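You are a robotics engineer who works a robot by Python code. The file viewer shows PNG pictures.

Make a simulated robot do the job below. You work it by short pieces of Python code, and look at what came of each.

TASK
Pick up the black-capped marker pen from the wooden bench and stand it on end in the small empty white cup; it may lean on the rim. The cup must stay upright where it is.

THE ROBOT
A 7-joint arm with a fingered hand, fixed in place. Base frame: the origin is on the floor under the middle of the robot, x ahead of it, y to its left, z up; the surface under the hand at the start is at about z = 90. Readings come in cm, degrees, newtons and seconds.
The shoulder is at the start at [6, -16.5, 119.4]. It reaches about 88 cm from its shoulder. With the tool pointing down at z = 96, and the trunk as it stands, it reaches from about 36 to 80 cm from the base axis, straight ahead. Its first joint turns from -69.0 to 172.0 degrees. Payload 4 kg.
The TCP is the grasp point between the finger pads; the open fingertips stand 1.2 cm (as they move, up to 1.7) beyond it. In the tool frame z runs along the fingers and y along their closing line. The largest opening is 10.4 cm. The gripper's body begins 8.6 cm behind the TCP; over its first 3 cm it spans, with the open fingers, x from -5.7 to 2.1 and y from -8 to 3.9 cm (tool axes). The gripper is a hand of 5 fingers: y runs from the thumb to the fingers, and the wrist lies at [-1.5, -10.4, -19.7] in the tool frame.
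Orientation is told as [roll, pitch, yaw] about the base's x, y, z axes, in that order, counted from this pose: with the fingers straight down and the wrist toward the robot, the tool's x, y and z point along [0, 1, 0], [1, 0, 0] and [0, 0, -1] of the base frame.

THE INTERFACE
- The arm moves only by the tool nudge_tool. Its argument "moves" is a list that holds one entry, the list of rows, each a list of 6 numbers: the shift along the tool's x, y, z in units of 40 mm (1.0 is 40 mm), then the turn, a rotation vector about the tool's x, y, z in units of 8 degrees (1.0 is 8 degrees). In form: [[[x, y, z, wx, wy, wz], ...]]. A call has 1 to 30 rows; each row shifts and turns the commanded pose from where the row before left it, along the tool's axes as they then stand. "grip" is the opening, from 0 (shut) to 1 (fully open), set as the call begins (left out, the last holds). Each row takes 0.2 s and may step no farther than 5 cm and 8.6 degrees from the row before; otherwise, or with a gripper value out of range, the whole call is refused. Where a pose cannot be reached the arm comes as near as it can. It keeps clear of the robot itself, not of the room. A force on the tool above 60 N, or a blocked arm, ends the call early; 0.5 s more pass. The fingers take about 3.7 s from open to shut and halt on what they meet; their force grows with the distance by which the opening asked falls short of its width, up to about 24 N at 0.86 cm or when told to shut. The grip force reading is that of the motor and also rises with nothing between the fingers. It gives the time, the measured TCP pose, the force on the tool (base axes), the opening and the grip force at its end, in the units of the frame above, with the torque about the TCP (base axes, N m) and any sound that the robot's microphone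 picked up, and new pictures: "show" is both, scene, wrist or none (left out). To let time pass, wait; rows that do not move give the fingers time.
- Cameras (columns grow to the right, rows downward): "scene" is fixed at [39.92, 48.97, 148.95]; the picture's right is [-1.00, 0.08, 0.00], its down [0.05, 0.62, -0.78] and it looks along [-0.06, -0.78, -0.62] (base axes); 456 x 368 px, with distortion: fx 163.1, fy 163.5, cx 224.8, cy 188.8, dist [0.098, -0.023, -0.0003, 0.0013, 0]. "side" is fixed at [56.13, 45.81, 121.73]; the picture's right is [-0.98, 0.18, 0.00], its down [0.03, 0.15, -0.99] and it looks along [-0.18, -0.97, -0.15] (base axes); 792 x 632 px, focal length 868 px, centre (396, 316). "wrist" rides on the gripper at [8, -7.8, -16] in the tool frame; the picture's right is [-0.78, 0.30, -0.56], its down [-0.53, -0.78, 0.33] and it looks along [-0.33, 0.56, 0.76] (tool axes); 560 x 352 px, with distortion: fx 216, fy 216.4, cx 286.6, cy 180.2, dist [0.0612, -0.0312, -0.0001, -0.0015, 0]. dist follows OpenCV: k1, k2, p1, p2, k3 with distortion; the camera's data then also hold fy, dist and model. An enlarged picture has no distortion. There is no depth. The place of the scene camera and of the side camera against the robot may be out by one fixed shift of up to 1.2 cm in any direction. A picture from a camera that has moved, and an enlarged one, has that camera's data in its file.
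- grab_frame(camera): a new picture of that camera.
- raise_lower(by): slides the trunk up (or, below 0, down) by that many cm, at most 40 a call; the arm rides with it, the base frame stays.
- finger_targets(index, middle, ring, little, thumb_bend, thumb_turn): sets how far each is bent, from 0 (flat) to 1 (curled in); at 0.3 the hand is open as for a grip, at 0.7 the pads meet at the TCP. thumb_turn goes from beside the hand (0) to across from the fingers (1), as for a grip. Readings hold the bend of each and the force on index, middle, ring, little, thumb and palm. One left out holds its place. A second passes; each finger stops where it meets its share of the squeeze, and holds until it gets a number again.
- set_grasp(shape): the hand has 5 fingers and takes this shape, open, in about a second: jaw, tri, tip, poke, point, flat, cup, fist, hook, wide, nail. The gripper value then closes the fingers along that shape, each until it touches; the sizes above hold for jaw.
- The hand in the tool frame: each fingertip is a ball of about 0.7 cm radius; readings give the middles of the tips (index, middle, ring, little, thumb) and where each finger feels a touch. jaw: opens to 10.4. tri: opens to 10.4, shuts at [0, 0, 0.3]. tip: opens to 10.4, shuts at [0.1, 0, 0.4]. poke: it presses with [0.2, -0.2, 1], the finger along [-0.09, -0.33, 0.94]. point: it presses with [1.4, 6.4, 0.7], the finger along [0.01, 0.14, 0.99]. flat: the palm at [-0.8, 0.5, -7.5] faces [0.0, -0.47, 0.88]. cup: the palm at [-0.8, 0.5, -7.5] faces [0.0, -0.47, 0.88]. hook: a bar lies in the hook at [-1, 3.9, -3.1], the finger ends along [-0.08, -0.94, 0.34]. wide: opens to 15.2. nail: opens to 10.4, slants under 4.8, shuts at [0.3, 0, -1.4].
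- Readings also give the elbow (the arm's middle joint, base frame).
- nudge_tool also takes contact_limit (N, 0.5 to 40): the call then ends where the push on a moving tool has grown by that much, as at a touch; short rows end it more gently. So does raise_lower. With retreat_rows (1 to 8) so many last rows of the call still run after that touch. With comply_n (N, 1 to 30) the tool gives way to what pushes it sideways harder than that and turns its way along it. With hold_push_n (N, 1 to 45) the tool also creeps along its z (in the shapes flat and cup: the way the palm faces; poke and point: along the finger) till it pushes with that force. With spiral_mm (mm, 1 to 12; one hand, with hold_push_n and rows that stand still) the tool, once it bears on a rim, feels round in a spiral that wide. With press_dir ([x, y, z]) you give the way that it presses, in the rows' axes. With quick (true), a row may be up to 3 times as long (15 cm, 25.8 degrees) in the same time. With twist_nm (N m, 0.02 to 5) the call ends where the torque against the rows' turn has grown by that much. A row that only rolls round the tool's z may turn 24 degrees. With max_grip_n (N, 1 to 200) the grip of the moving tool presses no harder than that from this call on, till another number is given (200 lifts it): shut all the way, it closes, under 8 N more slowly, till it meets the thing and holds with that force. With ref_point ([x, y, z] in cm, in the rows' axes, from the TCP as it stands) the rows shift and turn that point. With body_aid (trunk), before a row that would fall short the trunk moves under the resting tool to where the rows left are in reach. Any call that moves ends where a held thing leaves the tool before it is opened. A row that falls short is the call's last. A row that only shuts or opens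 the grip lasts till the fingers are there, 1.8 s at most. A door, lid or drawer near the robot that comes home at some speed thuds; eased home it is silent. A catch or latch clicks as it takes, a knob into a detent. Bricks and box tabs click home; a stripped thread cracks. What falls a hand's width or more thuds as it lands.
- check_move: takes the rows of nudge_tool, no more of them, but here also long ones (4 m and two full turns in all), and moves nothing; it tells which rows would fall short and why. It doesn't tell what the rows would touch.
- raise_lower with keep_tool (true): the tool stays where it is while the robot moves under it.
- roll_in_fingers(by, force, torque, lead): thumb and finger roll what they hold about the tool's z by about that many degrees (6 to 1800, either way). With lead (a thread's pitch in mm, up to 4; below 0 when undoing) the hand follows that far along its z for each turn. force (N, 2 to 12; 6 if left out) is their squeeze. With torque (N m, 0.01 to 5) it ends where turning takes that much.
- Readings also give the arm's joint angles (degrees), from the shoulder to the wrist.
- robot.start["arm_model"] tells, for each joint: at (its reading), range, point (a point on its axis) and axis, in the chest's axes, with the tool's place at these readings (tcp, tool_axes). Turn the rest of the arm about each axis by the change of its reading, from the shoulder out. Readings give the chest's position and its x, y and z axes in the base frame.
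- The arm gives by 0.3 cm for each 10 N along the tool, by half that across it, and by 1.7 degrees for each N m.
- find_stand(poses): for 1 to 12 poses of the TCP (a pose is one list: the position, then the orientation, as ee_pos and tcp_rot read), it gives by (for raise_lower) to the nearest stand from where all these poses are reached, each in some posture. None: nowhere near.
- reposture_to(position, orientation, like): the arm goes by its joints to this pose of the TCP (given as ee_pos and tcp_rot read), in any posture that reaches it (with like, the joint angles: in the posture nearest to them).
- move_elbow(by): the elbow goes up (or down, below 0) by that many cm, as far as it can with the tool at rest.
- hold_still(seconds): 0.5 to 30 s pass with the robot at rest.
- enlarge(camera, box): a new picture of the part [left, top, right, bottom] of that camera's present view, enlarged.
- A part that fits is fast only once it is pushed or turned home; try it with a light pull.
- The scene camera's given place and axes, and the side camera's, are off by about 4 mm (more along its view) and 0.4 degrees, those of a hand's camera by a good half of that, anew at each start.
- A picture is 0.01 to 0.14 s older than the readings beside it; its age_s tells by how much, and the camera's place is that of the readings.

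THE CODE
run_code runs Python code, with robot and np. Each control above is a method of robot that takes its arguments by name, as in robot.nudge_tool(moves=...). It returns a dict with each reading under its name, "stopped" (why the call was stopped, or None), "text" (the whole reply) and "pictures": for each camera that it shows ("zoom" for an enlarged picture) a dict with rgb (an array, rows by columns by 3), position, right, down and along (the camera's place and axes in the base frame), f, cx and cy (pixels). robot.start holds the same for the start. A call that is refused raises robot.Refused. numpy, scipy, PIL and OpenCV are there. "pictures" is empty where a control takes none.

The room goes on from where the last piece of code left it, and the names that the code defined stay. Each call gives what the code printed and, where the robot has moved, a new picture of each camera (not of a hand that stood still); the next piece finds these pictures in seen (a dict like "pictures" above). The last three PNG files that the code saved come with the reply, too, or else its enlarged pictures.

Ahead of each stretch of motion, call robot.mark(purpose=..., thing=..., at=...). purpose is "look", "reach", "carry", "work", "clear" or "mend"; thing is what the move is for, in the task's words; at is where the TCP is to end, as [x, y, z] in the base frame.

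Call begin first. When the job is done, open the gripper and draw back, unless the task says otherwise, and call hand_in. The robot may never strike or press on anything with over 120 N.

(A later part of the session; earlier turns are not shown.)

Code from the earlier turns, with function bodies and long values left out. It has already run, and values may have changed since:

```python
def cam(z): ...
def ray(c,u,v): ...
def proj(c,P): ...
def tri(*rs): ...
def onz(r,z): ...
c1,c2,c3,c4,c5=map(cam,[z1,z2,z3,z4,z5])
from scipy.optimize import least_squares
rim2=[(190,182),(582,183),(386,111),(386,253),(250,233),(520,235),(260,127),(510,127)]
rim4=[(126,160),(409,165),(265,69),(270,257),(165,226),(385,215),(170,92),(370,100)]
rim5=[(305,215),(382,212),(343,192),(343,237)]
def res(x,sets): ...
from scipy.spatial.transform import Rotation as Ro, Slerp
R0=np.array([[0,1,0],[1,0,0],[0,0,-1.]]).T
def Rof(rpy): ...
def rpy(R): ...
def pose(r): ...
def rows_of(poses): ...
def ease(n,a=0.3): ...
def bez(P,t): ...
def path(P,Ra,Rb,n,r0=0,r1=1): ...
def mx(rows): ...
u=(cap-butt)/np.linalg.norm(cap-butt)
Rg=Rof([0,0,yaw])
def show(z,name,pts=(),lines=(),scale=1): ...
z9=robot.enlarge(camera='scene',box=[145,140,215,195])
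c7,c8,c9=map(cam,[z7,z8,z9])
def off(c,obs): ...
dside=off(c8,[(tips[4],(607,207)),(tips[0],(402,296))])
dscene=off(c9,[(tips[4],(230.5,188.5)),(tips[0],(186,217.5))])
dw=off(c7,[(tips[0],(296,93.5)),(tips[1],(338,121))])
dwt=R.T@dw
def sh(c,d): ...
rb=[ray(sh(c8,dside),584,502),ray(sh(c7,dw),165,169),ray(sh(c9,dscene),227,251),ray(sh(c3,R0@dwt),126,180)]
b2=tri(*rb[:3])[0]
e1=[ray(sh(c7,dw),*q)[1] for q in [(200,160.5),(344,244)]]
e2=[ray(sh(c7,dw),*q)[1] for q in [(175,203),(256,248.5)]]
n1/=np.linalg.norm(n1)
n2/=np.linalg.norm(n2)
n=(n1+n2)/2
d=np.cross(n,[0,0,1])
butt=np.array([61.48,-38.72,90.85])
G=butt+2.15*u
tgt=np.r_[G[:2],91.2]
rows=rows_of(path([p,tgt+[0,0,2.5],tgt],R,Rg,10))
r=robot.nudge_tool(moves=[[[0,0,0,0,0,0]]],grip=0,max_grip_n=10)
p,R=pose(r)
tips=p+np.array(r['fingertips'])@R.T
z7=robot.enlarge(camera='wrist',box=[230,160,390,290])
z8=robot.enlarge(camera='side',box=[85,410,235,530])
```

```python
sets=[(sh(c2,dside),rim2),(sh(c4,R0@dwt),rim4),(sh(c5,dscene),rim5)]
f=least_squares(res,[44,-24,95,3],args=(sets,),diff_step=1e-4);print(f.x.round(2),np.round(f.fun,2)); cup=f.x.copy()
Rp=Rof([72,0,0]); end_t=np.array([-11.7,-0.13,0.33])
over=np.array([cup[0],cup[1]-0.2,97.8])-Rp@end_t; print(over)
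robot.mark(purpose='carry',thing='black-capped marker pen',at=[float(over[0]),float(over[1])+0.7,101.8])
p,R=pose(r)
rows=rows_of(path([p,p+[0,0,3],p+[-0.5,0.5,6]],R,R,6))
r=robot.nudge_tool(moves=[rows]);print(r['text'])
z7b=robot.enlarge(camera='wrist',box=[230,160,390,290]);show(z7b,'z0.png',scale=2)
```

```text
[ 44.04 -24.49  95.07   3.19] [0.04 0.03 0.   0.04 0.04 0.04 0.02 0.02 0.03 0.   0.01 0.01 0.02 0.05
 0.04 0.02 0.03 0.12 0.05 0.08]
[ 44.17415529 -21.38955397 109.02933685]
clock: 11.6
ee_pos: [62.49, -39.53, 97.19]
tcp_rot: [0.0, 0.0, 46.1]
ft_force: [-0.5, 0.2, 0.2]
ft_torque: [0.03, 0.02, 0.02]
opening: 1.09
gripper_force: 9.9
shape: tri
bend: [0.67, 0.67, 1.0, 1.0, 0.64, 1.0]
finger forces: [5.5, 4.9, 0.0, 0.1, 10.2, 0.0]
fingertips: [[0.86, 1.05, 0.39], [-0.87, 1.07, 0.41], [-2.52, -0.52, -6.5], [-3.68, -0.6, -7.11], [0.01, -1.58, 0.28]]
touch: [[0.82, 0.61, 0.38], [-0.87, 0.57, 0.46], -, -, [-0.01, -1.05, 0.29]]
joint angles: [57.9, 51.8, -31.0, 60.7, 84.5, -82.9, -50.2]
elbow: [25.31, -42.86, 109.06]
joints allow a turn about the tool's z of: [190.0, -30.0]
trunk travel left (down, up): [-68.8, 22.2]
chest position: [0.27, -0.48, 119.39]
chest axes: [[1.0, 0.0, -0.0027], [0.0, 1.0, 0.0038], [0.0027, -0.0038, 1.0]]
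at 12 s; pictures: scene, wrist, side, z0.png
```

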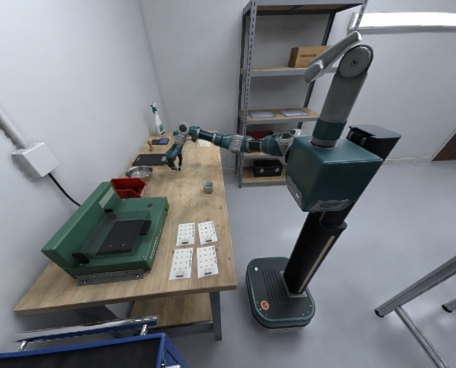

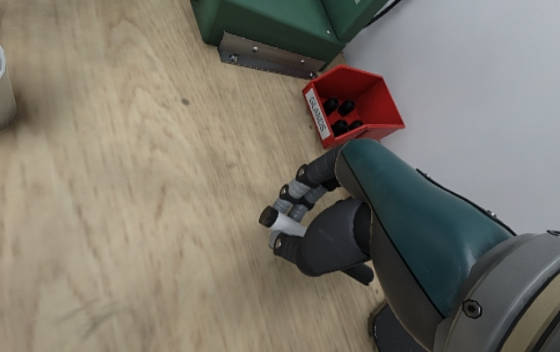

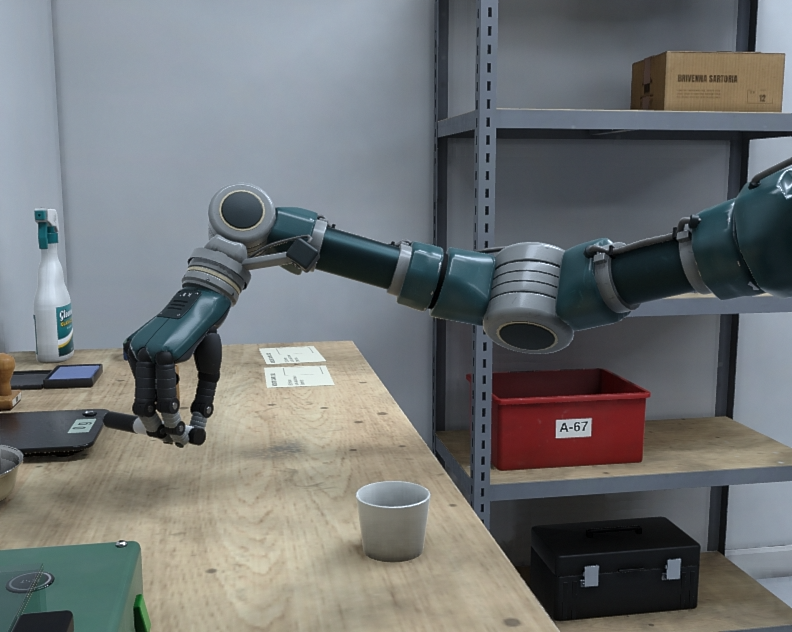

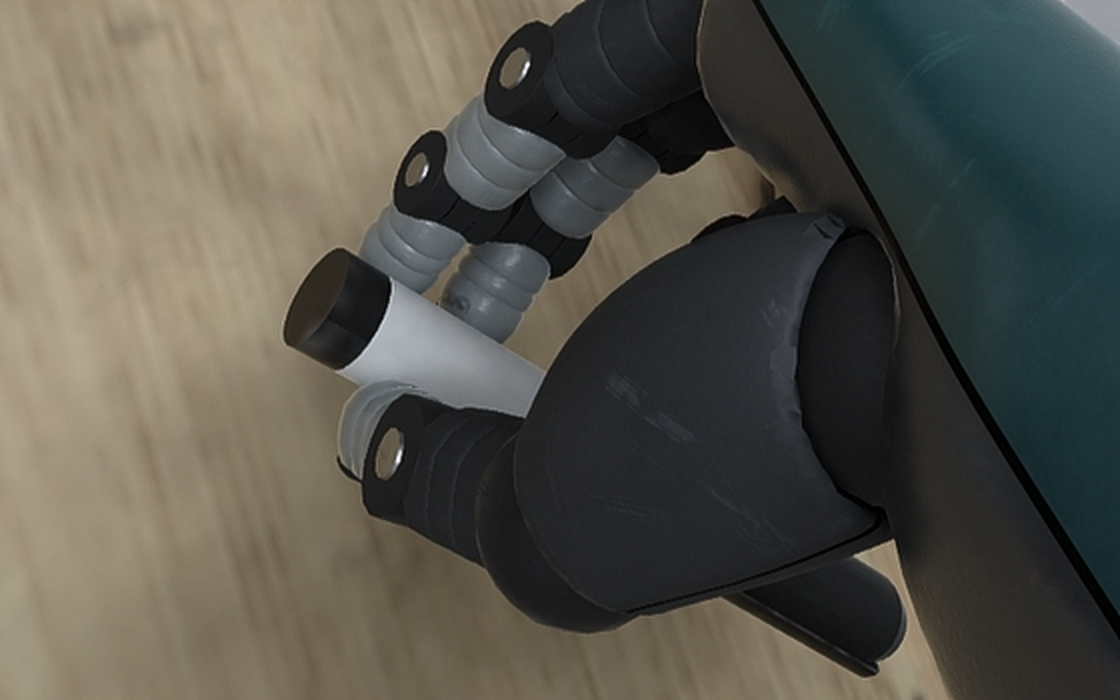

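```python
p,R=pose(r)
ps=path([p,p+[-2,2,10],over+[3,-3,4],over],R,Rp,18,0.03,0.95)
rows=rows_of(ps);print(mx(rows))
E=np.array([q+S@end_t for q,S in ps]);print(E.round(1))
ck=robot.check_move(moves=[rows])['text'];print(ck)
near=np.linalg.norm(E[:,:2]-cup[:2],axis=1)<8
if 'every row is in reach' in ck and E[near,2].min()>97.5 and E[:,2].min()>95:
    r=robot.nudge_tool(moves=[rows]);print(r['text'])
    p,R=pose(r); tips=p+np.array(r['fingertips'])@R.T
    za=robot.enlarge(camera='wrist',box=[250,170,440,350]);zb=robot.enlarge(camera='side',box=[290,280,510,580]);zc=robot.enlarge(camera='scene',box=[175,140,240,200])
    def fix(z,d): return {'pictures':{'zoom':sh(cam(z),d)}}
    za,zb,zc=fix(za,R@dwt),fix(zb,dside),fix(zc,dscene)
    th=np.linspace(0,2*np.pi,60);rimP=np.stack([cup[0]+cup[3]*np.cos(th),cup[1]+cup[3]*np.sin(th),cup[2]+0*th],-1)
    for i,z in enumerate([za,zb,zc]): show(z,f'z{i}.png',[(tips,'red'),([p+R@end_t,p+R@[2,-.13,.33]],'lime'),(rimP[::4],'blue')],scale=[2,1.5,2][i])
```

```text
(np.float64(2.320456658570174), np.float64(6.781016031372247))
[[ 70.8 -47.7  96.9]
 [ 70.7 -47.7  97.2]
 [ 70.5 -47.5  97.9]
 [ 69.8 -47.3  98.4]
 [ 68.8 -46.9  99. ]
 [ 67.3 -46.1  99.6]
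 [ 65.4 -44.9 100. ]
 [ 63.4 -43.5 100.3]
 [ 61.3 -41.9 100.4]
 [ 59.  -40.  100.5]
 [ 56.8 -38.  100.5]
 [ 54.4 -35.8 100.4]
 [ 52.1 -33.5 100.2]
 [ 49.7 -31.   99.9]
 [ 47.6 -28.6  99.5]
 [ 45.9 -26.7  99. ]
 [ 44.8 -25.4  98.5]
 [ 44.3 -24.9  98.1]
 [ 44.  -24.7  97.8]]
every row is in reach
fingertips at the last pose, as now bent (base frame): [[45.2, -20.8, 109.6], [45.2, -21.3, 108.0], [43.6, -28.4, 108.6], [43.5, -29.3, 107.7], [42.5, -21.2, 108.9]]
clock: 13.3
ee_pos: [58.12, -35.35, 105.05]
tcp_rot: [22.0, -6.7, 32.3]
ft_force: [0.7, 0.2, -0.1]
ft_torque: [0.0, -0.01, -0.03]
opening: 0.01
gripper_force: 2.2
shape: tri
bend: [0.7, 0.71, 0.95, 0.96, 0.69, 1.0]
finger forces: [0.0, 0.1, 0.0, 0.0, 0.1, 0.0]
fingertips: [[0.98, 0.59, 0.36], [-0.87, 0.46, 0.37], [-2.43, -0.76, -5.6], [-3.6, -0.8, -6.21], [-0.06, -0.89, 0.31]]
joint angles: [53.7, 56.3, -21.9, 70.1, 97.4, -87.4, -23.3]
elbow: [22.61, -44.79, 109.41]
joints allow a turn about the tool's z of: [170.0, -50.0]
trunk travel left (down, up): [-68.8, 22.2]
chest position: [0.28, -0.29, 119.27]
chest axes: [[1.0, -0.0001, -0.0022], [0.0001, 1.0, 0.004], [0.0022, -0.004, 1.0]]
stopped in row 7: the held thing left the tool; the commanded pose is now the measured one
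at 13 s; pictures: scene, wrist, side, z0.png, z1.png, z2.png
```

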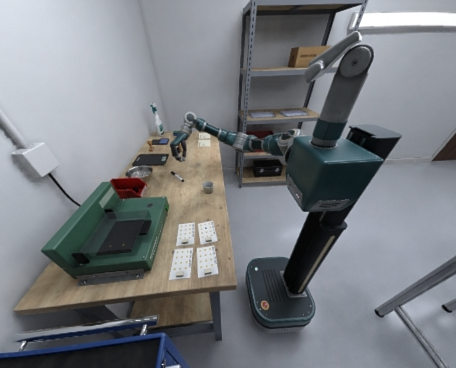

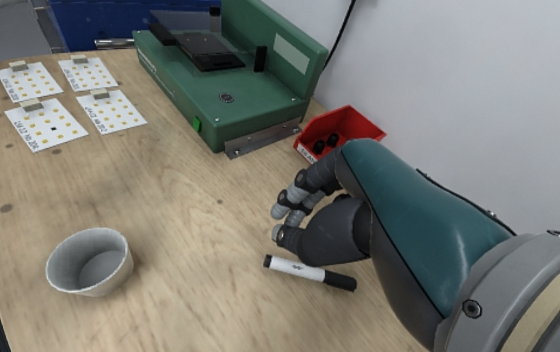

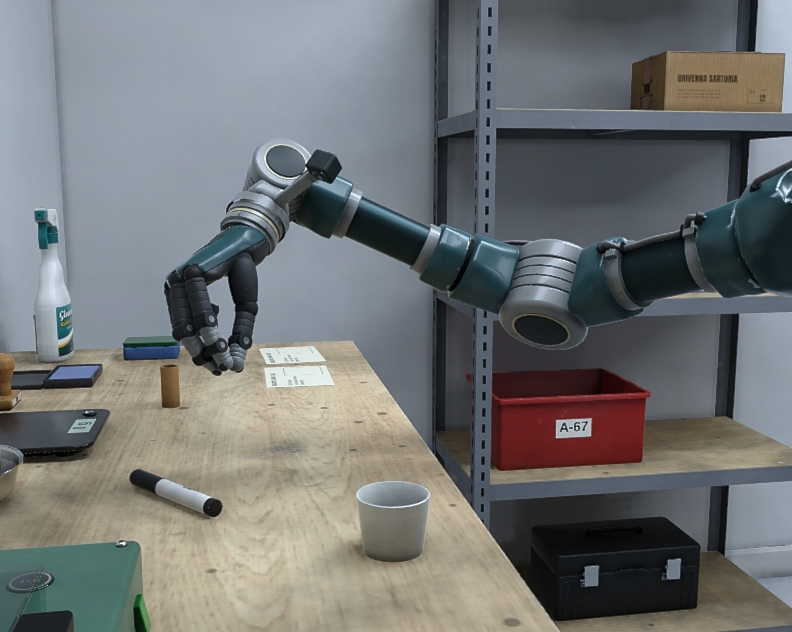

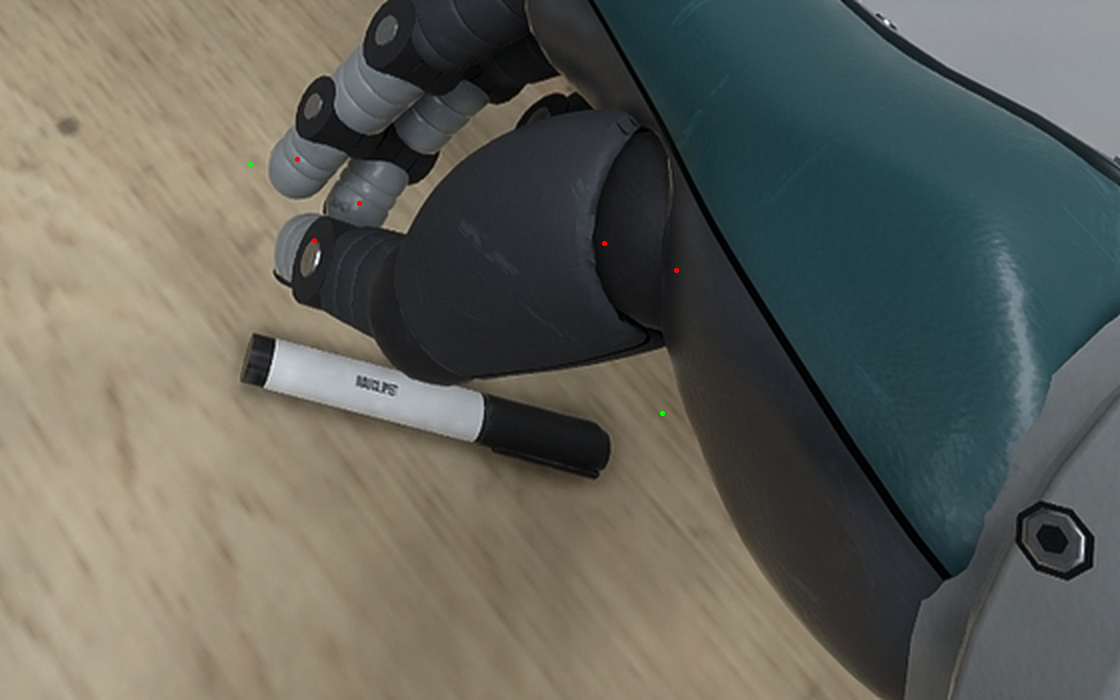

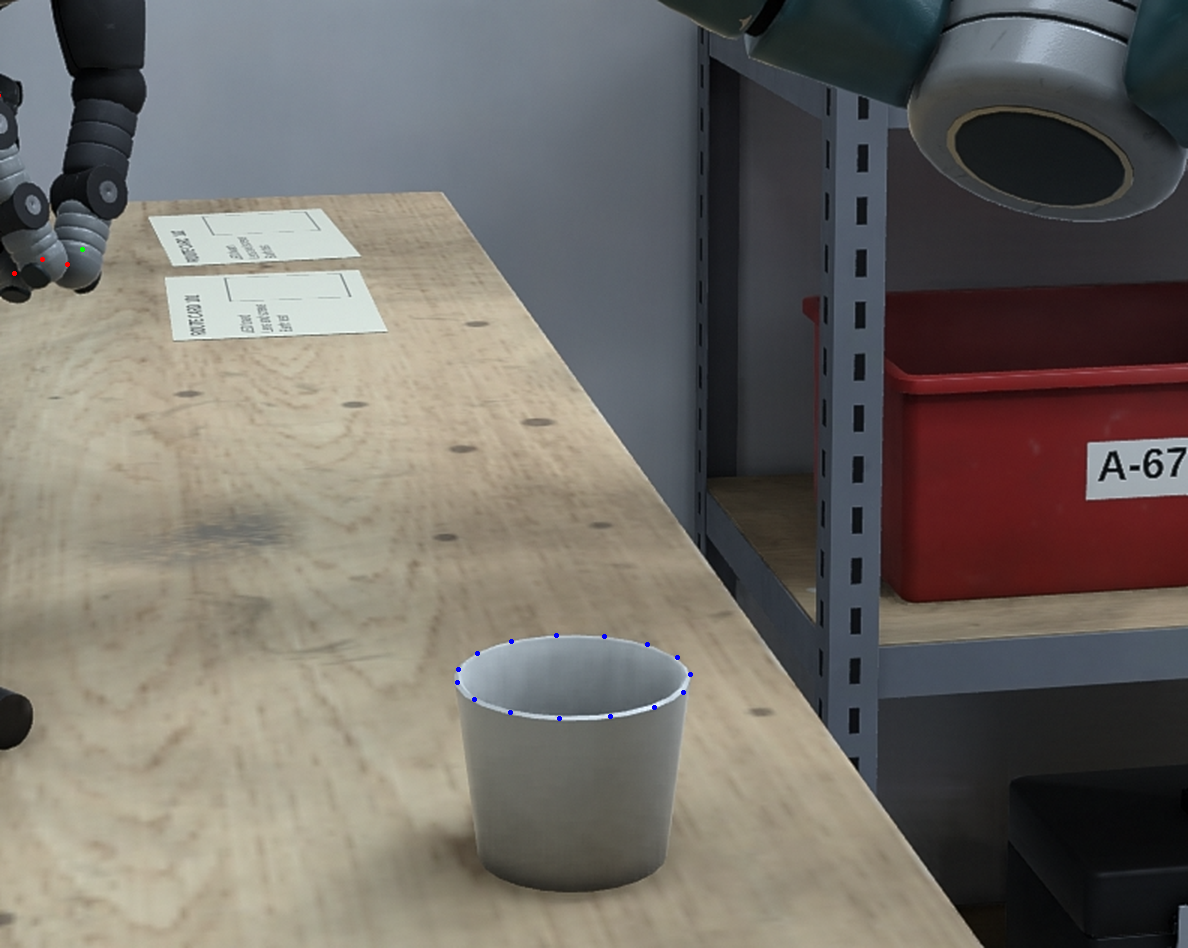

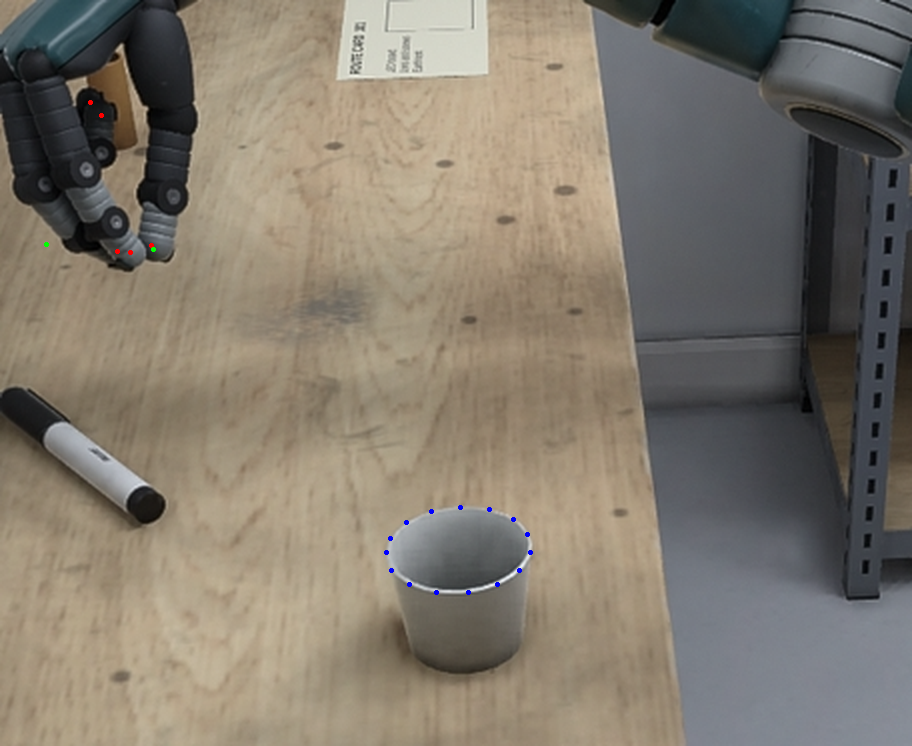

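```python
pg=np.array([62.9,-40.01,91.2]);Rg1=Rof([0,0,46.1])
tg=pg+np.array([[0.99, 1.08, 0.44], [-0.87, 1.07, 0.41],[0.01, -1.58, 0.28]])@Rg1.T
def circ(c,P,rad):
    d=P-c['position'];d/=np.linalg.norm(d);a=np.cross(d,[0,0,1]);a/=np.linalg.norm(a);b=np.cross(d,a)
    return P+rad*(np.outer(np.cos(th),a)+np.outer(np.sin(th),b))
def ring(P,ax,rad):
    ax=ax/np.linalg.norm(ax);a=np.cross(ax,[0.1,0.2,1]);a/=np.linalg.norm(a);b=np.cross(ax,a)
    return P+rad*(np.outer(np.cos(th),a)+np.outer(np.sin(th),b))
for i,z in enumerate([fix(z7,Rg1@dwt),fix(z8,dside)]):
    show(z,f'z{i}.png',[(tg,'red')],[(circ(cam(z),t,0.72),'red') for t in tg]+[(ring(pg+Rg1@[x,-.13,.33],Rg1[:,0],0.88),'lime') for x in (1.95,-11.7)],scale=[2,1.4][i])
zs=fix(robot.enlarge(camera='side',box=[110,445,245,540]),dside);show(zs,'z2.png')
```

```text
at 13 s; pictures: z0.png, z1.png, z2.png
```

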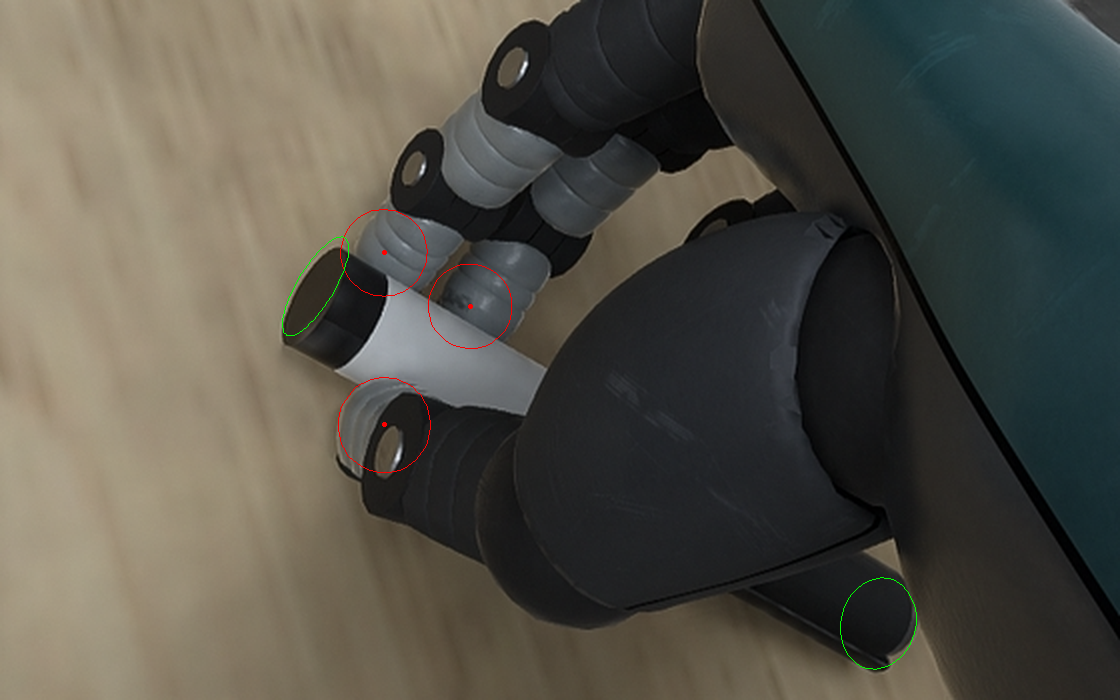

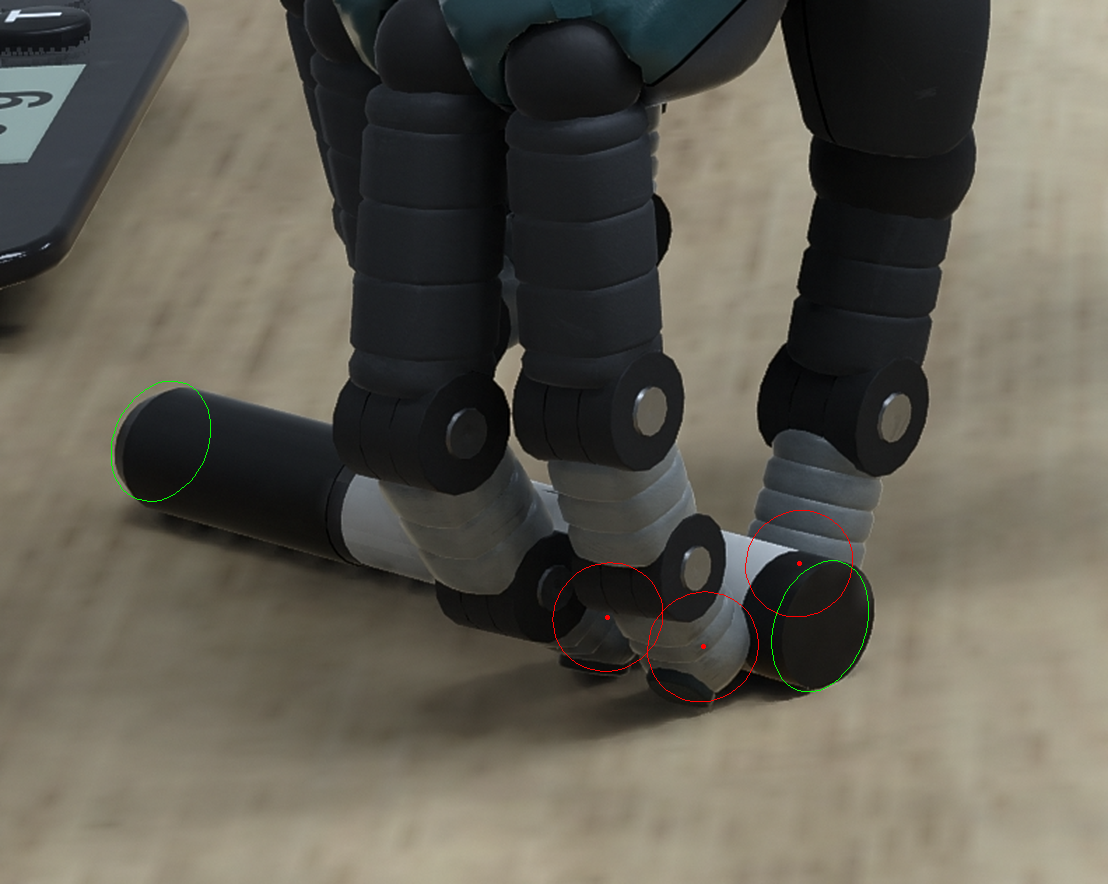

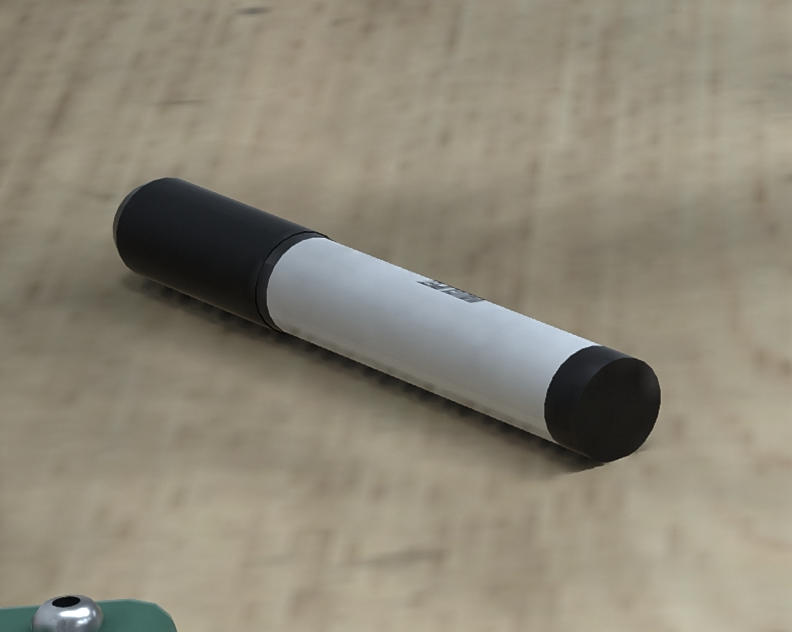

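```python
ca,cs,cc=cam(za),cam(zs),cam(zc)
rb=[ray(ca,123.5,179.5),ray(cs,620,410),ray(cc,75,254)]; rc=[ray(ca,299,225.5),ray(cs,143,223),ray(cc,6.5,201)]
print(tri(*rb),tri(*rc)); print([onz(q,90.9) for q in rb],[onz(q,90.93) for q in rc])
e1=[ray(ca,*q)[1] for q in [(138,170),(241,197)]]; e2=[ray(ca,*q)[1] for q in [(132.5,194),(237,221)]]
n1=np.cross(*e1);n1/=np.linalg.norm(n1);n2=np.cross(*e2);n2/=np.linalg.norm(n2);n=(n1+n2)/2
d=np.cross(n,[0,0,1]);print(np.degrees(np.arctan2(d[1],d[0])))
d=tri(*rb)[0]-tri(*rc)[0];print(np.degrees(np.arctan2(d[1],d[0])),np.linalg.norm(d))
```

```text
(array([ 59.44, -34.99,  90.69]), [0.1, 0.07, 0.11]) (array([ 68.01, -45.57,  90.63]), [0.1, 0.19, 0.16])
[array([ 59.26, -35.04,  90.9 ]), array([ 59.41, -34.64,  90.9 ]), array([ 59.46, -34.61,  90.9 ])] [array([ 67.72, -45.54,  90.93]), array([ 68.04, -45.24,  90.93]), array([ 67.82, -44.79,  90.93])]
129.0002739113998
129.00812655007232 13.615612362284706
at 13 s; pictures: none, as the robot has not moved
```

```python
butt=np.array([59.37,-34.9,90.88]); u=-np.array([np.cos(np.radians(129)),np.sin(np.radians(129)),0]); G=butt+3.8*u; Rg=Rof([0,0,39])
tgt=np.r_[G[:2],91.2]+Rg[:,1]*0.1
robot.mark(purpose='mend',thing='black-capped marker pen',at=[float(a) for a in tgt])
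p,R=pose(r); pre=tgt+[0,0,2.8]
rows=rows_of(path([p,pre+[0,0,5],pre],R,Rg,9,0,0.85));print(mx(rows))
r=robot.nudge_tool(moves=[rows],grip=0.42);print(r['ee_pos'],r['tcp_rot'],r['opening'],r['stopped'])
if r['opening']>3.7 and not r['stopped']:
    p,R=pose(r)
    r=robot.nudge_tool(moves=[rows_of(path([p,tgt+[0,0,1.4],tgt],R,Rg,7))],contact_limit=3);print(r['text'])
p,R=pose(r);print(tgt)
za=fix(robot.enlarge(camera='wrist',box=[230,160,390,290]),R@dwt);show(za,'z0.png',[([p+R@[x,-.13,.3] for x in (3.8,2,0,-9.85)],'lime')],scale=2)
```

```text
(np.float64(1.8030160660721999), np.float64(4.129064860975835))
[61.87, -37.69, 93.93] [0.0, -0.1, 39.1] 4.33 None
clock: 17.4
ee_pos: [61.77, -37.86, 91.22]
tcp_rot: [0.0, 0.0, 39.0]
ft_force: [-0.1, -0.3, -0.2]
ft_torque: [0.0, 0.01, -0.01]
opening: 4.33
gripper_force: 0.1
shape: tri
bend: [0.53, 0.53, 0.95, 0.96, 0.54, 1.0]
finger forces: [0.1, 0.0, 0.0, 0.0, 0.0, 0.1]
fingertips: [[0.9, 2.87, 0.39], [-0.9, 2.91, 0.46], [-2.57, -0.68, -5.5], [-3.72, -0.8, -6.22], [-0.02, -2.92, 0.28]]
joint angles: [46.6, 52.6, -28.5, 68.8, 81.2, -73.0, -41.2]
elbow: [23.05, -42.76, 105.87]
joints allow a turn about the tool's z of: [180.0, -50.0]
trunk travel left (down, up): [-68.8, 22.2]
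chest position: [0.32, -0.26, 119.27]
chest axes: [[1.0, 0.0, -0.0025], [0.0, 1.0, 0.0038], [0.0025, -0.0038, 1.0]]
[ 61.83913208 -37.79022261  91.2       ]
at 17 s; pictures: scene, wrist, side, z0.png
```

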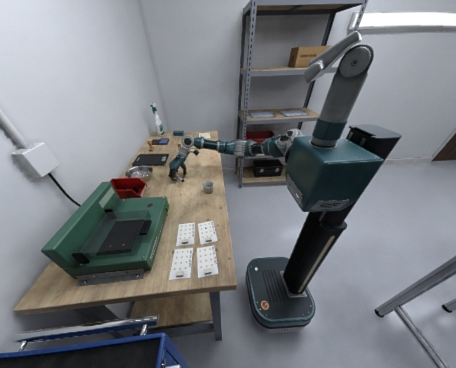

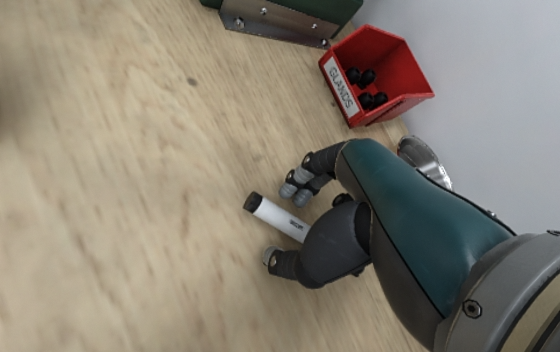

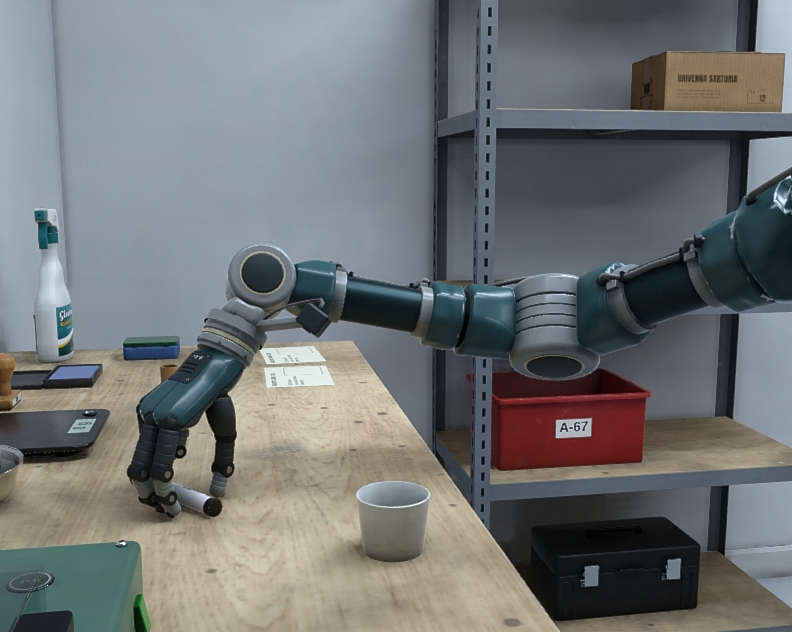

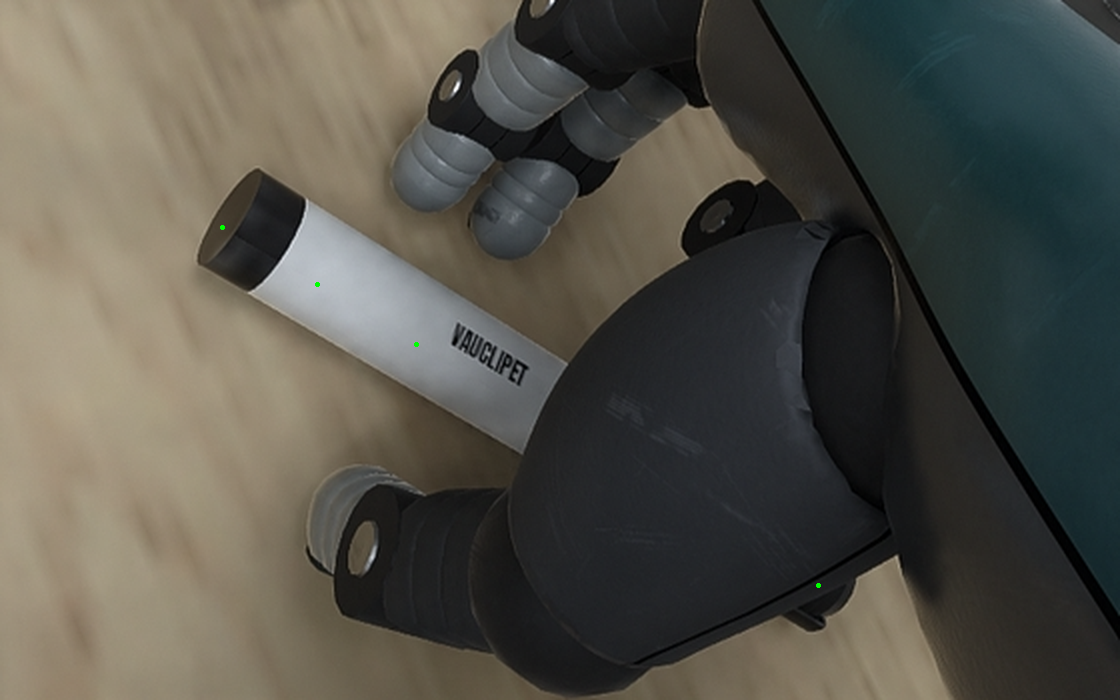

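```python
r=robot.nudge_tool(moves=[[[0,0,0,0,0,0]]],grip=0.118,max_grip_n=200);print(r['text'])
p,R=pose(r)
za=fix(robot.enlarge(camera='wrist',box=[230,160,390,290]),R@dwt);show(za,'z0.png',[([p+R@[x,-.13,.3] for x in (3.8,2,0,-9.85)],'lime')],scale=2)
zb=fix(robot.enlarge(camera='side',box=[110,420,260,540]),dside);show(zb,'z1.png')
```

```text
clock: 18.9
ee_pos: [61.78, -37.87, 91.24]
tcp_rot: [0.0, 0.0, 39.0]
ft_force: [0.5, -0.7, 0.6]
mean force: [-0.02, 0.09, 0.02]
ft_torque: [0.0, 0.0, 0.02]
opening: 1.4
gripper_force: 11.1
shape: tri
bend: [0.65, 0.65, 0.99, 1.0, 0.64, 1.0]
finger forces: [6.8, 6.2, 0.0, 0.1, 13.2, 0.1]
fingertips: [[0.98, 1.32, 0.34], [-0.91, 1.39, 0.33], [-2.42, -0.58, -6.09], [-3.46, -0.7, -6.7], [0.02, -1.31, 0.21]]
touch: [[0.79, 0.9, 0.4], [-0.98, 0.87, 0.34], -, -, [-0.1, -0.76, 0.19]]
joint angles: [46.6, 52.6, -28.5, 68.8, 81.2, -73.0, -41.2]
elbow: [23.05, -42.76, 105.87]
joints allow a turn about the tool's z of: [180.0, -50.0]
trunk travel left (down, up): [-68.8, 22.2]
chest position: [0.33, -0.26, 119.27]
chest axes: [[1.0, 0.0, -0.0026], [0.0, 1.0, 0.0038], [0.0026, -0.0038, 1.0]]
at 19 s; pictures: scene, wrist, side, z0.png, z1.png
```

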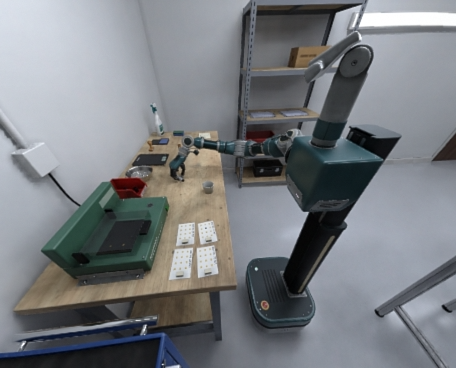

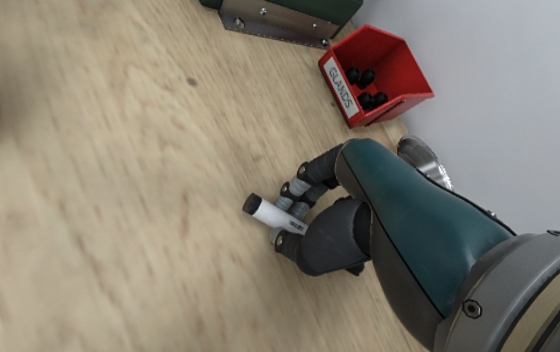

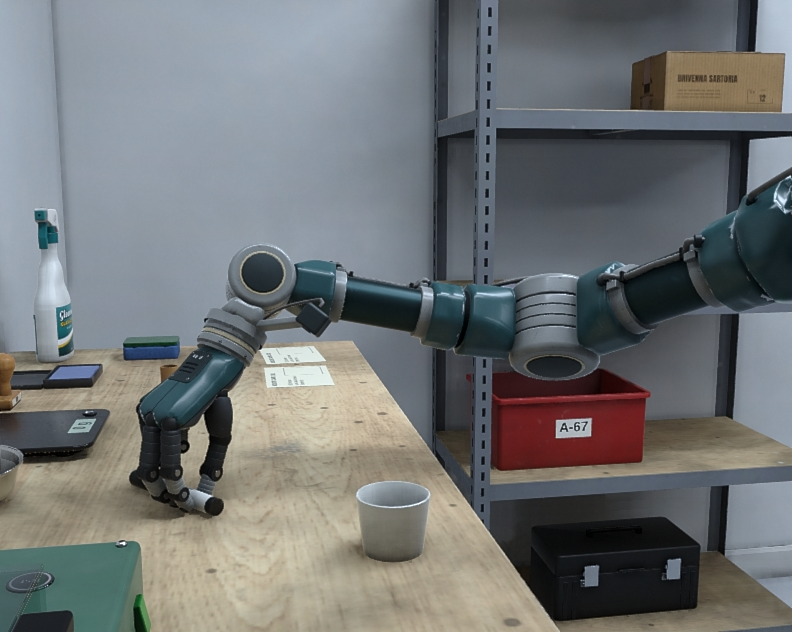

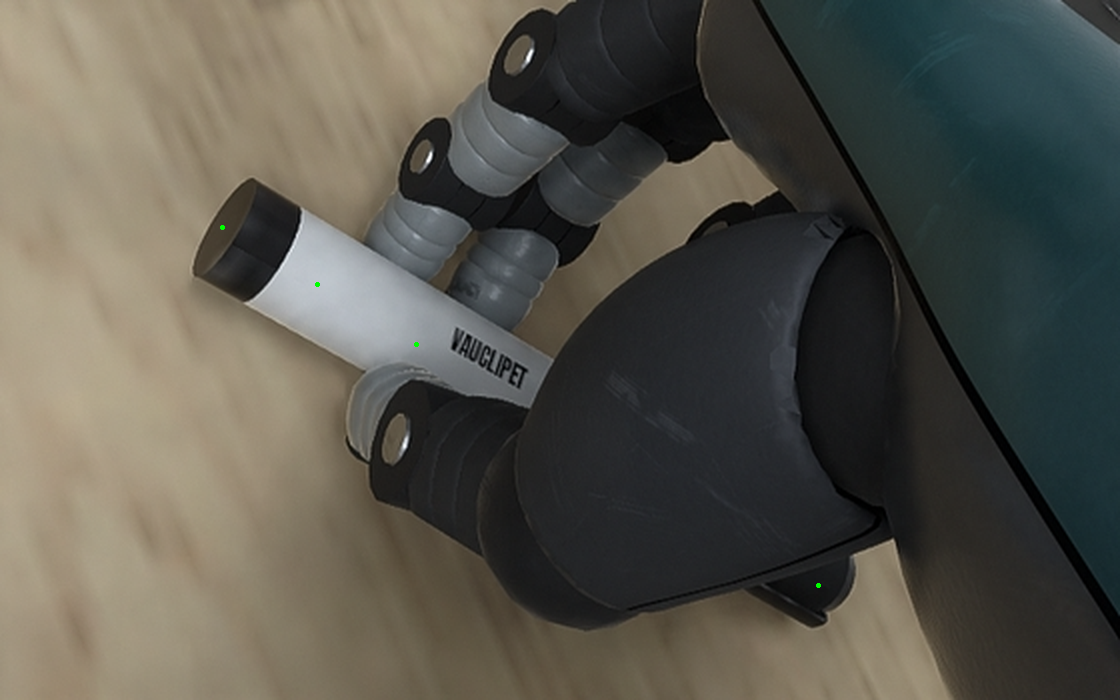

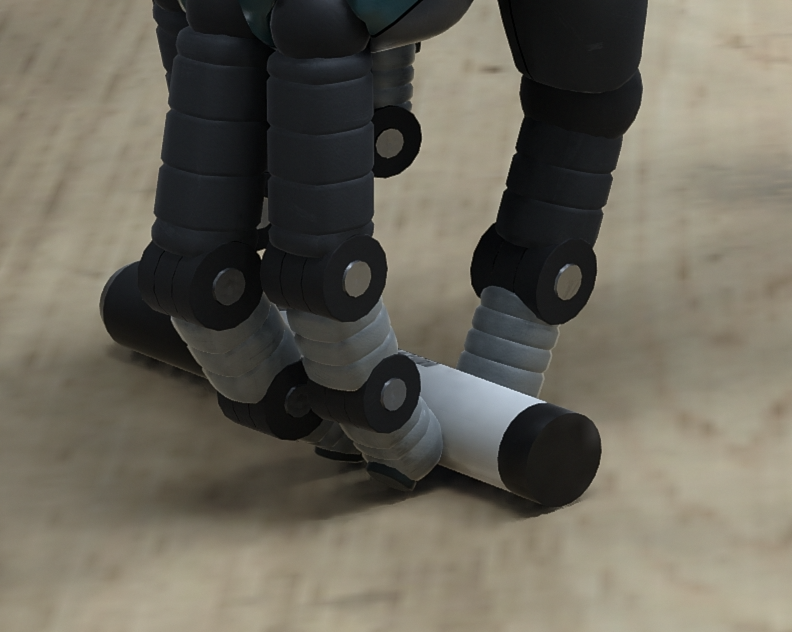

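```python
end_t=np.array([-9.9,0.05,0.3])
def epath(p,R,Es,Rb,n,r0=0,r1=1):
    return [(E-S@end_t,S) for E,S in path([p+R@end_t]+list(Es),R,Rb,n,r0,r1)]
fin=np.array([cup[0],cup[1]+0.5,90.6])-Rp@end_t
robot.mark(purpose='carry',thing='black-capped marker pen',at=[float(a) for a in fin])
p,R=pose(r);E0=p+R@end_t
Rm=Slerp([0,1],Ro.from_matrix([R,Rp]))(0.55).as_matrix()
ps=epath(p,R,[E0+[0,0,1.5],E0+[-5.5,4.8,1.6]],Rm,16)
rows=rows_of(ps);print(mx(rows))
ck=robot.check_move(moves=[rows])['text'];print(ck)
if 'every row is in reach' in ck:
    r=robot.nudge_tool(moves=[rows]);print(r['text'])
    p,R=pose(r)
    za=fix(robot.enlarge(camera='wrist',box=[230,160,390,290]),R@dwt);show(za,'z0.png',[([p+R@[x,-.13,.3] for x in (3.8,2,0,-9.85)],'lime')],scale=2)
```

```text
(np.float64(0.8995444862348246), np.float64(3.7140280376017567))
every row is in reach
fingertips at the last pose, as now bent (base frame): [[60.6, -32.5, 99.4], [61.2, -33.9, 98.4], [60.4, -39.6, 102.1], [60.8, -40.8, 101.8], [58.4, -34.1, 98.7]]
clock: 22.5
ee_pos: [59.55, -33.81, 98.95]
tcp_rot: [39.3, -6.2, 17.4]
ft_force: [-0.2, -0.7, -0.7]
ft_torque: [0.02, 0.0, -0.02]
opening: 1.44
gripper_force: 5.1
shape: tri
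bend: [0.65, 0.65, 1.0, 1.0, 0.64, 1.0]
finger forces: [2.5, 1.9, 0.0, 0.1, 4.4, 0.0]
fingertips: [[0.83, 1.25, 0.38], [-0.92, 1.4, 0.41], [-2.5, -0.43, -6.49], [-3.72, -0.49, -7.06], [0.01, -1.52, 0.34]]
touch: [[0.75, 0.74, 0.43], [-0.86, 0.85, 0.35], -, -, [-0.06, -0.9, 0.34]]
joint angles: [42.9, 53.5, -17.8, 66.4, 102.8, -77.5, -14.0]
elbow: [21.43, -43.54, 105.81]
joints allow a turn about the tool's z of: [140.0, -50.0]
trunk travel left (down, up): [-68.8, 22.2]
chest position: [0.31, -0.28, 119.29]
chest axes: [[1.0, 0.0, -0.0024], [0.0, 1.0, 0.0039], [0.0024, -0.0039, 1.0]]
at 23 s; pictures: scene, wrist, side, z0.png
```

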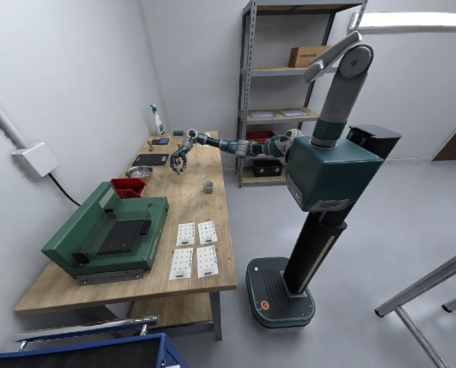

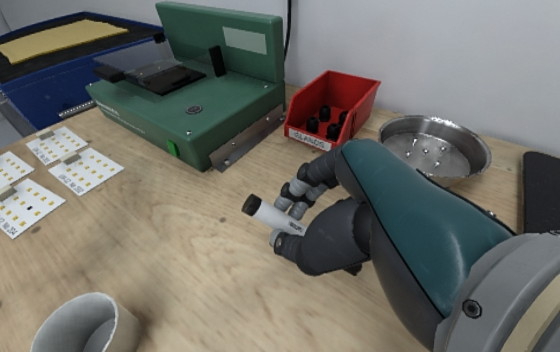

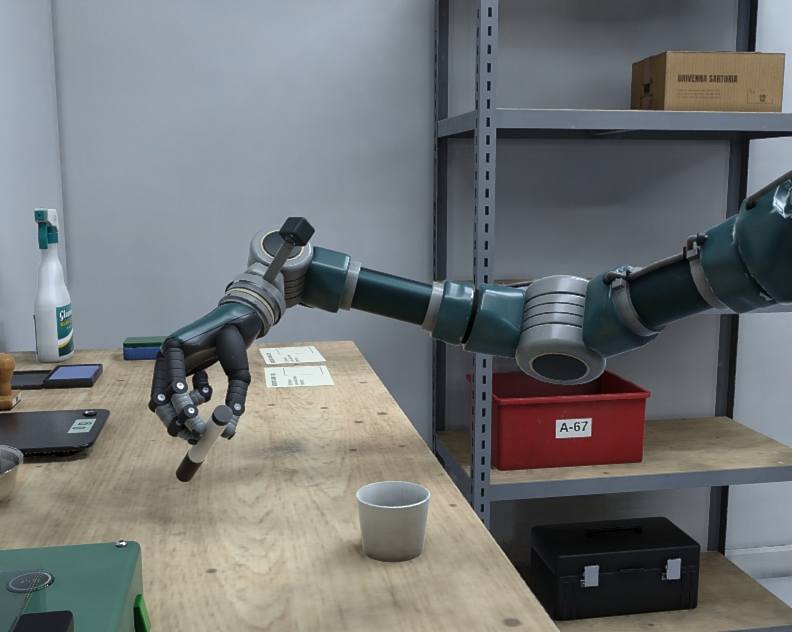

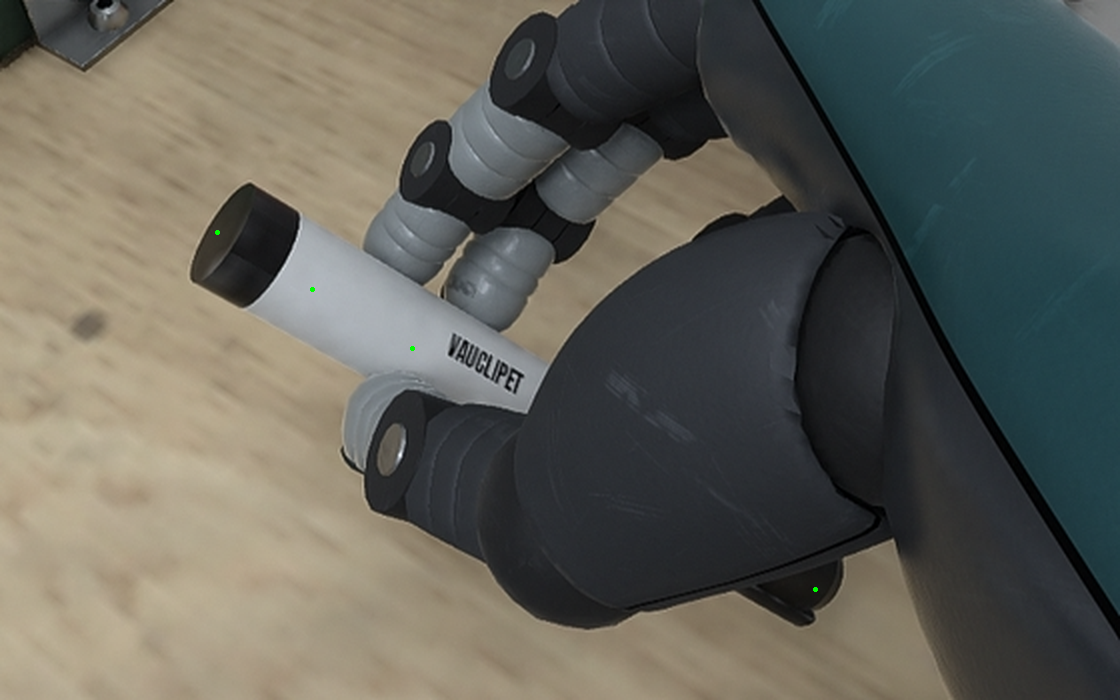

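```python
end_t=np.array([-9.9,0.0,0.5])
p,R=pose(r);E0=p+R@end_t;E1=np.array([cup[0],cup[1]-0.3,97.0])
ps=epath(p,R,[E0+[-8,7,0.5],E1+[5,-4.5,2.5],E1],Rp,24,0,0.65)
rows=rows_of(ps);print(mx(rows))
E=np.array([q+S@end_t for q,S in ps]);dd=np.linalg.norm(E[:,:2]-cup[:2],axis=1);print(np.c_[dd,E[:,2]].round(1).tolist())
ck=robot.check_move(moves=[rows])['text'];print(ck)
def look():
    global za,zb,zc,p,R,tips
    p,R=pose(r); tips=p+np.array(r['fingertips'])@R.T
    za=fix(robot.enlarge(camera='wrist',box=[230,180,420,320]),R@dwt);zb=fix(robot.enlarge(camera='side',box=[290,320,510,570]),dside);zc=fix(robot.enlarge(camera='scene',box=[175,140,240,200]),dscene)
    for i,z in enumerate([za,zb,zc]): show(z,f'z{i}.png',[(tips[[0,1,4]],'red'),([p+R@end_t,p+R@[3.75,-.13,.3]],'lime'),(rimP[::4],'blue')],scale=[2,1.5,2][i])
if 'every row is in reach' in ck and E[dd<6,2].min()>96.6:
    r=robot.nudge_tool(moves=[rows]);print(r['text']);look()
```

```text
(np.float64(1.399437938007816), np.float64(3.144376944835495))
[[24.4, 92.3], [24.2, 92.3], [23.8, 92.4], [23.2, 92.4], [22.4, 92.5], [21.5, 92.6], [20.3, 92.8], [19.0, 93.1], [17.6, 93.5], [16.3, 93.9], [14.9, 94.3], [13.6, 94.8], [12.3, 95.3], [11.0, 95.7], [9.7, 96.2], [8.4, 96.7], [7.0, 97.0], [5.6, 97.3], [4.3, 97.5], [3.1, 97.6], [2.1, 97.5], [1.4, 97.3], [0.8, 97.2], [0.5, 97.1], [0.3, 97.0]]
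every row is in reach
fingertips at the last pose, as now bent (base frame): [[45.4, -21.6, 107.3], [45.5, -22.2, 105.7], [43.7, -29.2, 106.3], [43.6, -30.1, 105.3], [42.6, -22.0, 106.6]]
clock: 27.8
ee_pos: [44.13, -22.29, 106.65]
tcp_rot: [72.3, 0.1, 0.2]
ft_force: [0.2, -0.1, -1.2]
ft_torque: [0.05, -0.02, 0.04]
opening: 1.3
gripper_force: 4.5
shape: tri
bend: [0.65, 0.65, 0.99, 1.0, 0.65, 1.0]
finger forces: [2.0, 1.7, 0.1, 0.0, 3.7, 0.0]
fingertips: [[0.91, 1.23, 0.37], [-0.92, 1.4, 0.41], [-2.51, -0.48, -6.21], [-3.67, -0.63, -6.67], [0.24, -1.54, 0.32]]
touch: [[0.94, 0.77, 0.33], [-0.99, 0.79, 0.29], -, -, [0.12, -0.92, 0.23]]
joint angles: [-16.5, 59.9, 23.8, 117.2, 119.2, -49.2, 26.5]
elbow: [3.21, -46.44, 102.99]
joints allow a turn about the tool's z of: [160.0, -170.0]
trunk travel left (down, up): [-68.8, 22.2]
chest position: [0.17, -0.38, 119.47]
chest axes: [[1.0, 0.0, -0.001], [0.0, 1.0, 0.0038], [0.001, -0.0038, 1.0]]
at 28 s; pictures: scene, wrist, side, z0.png, z1.png, z2.png
```

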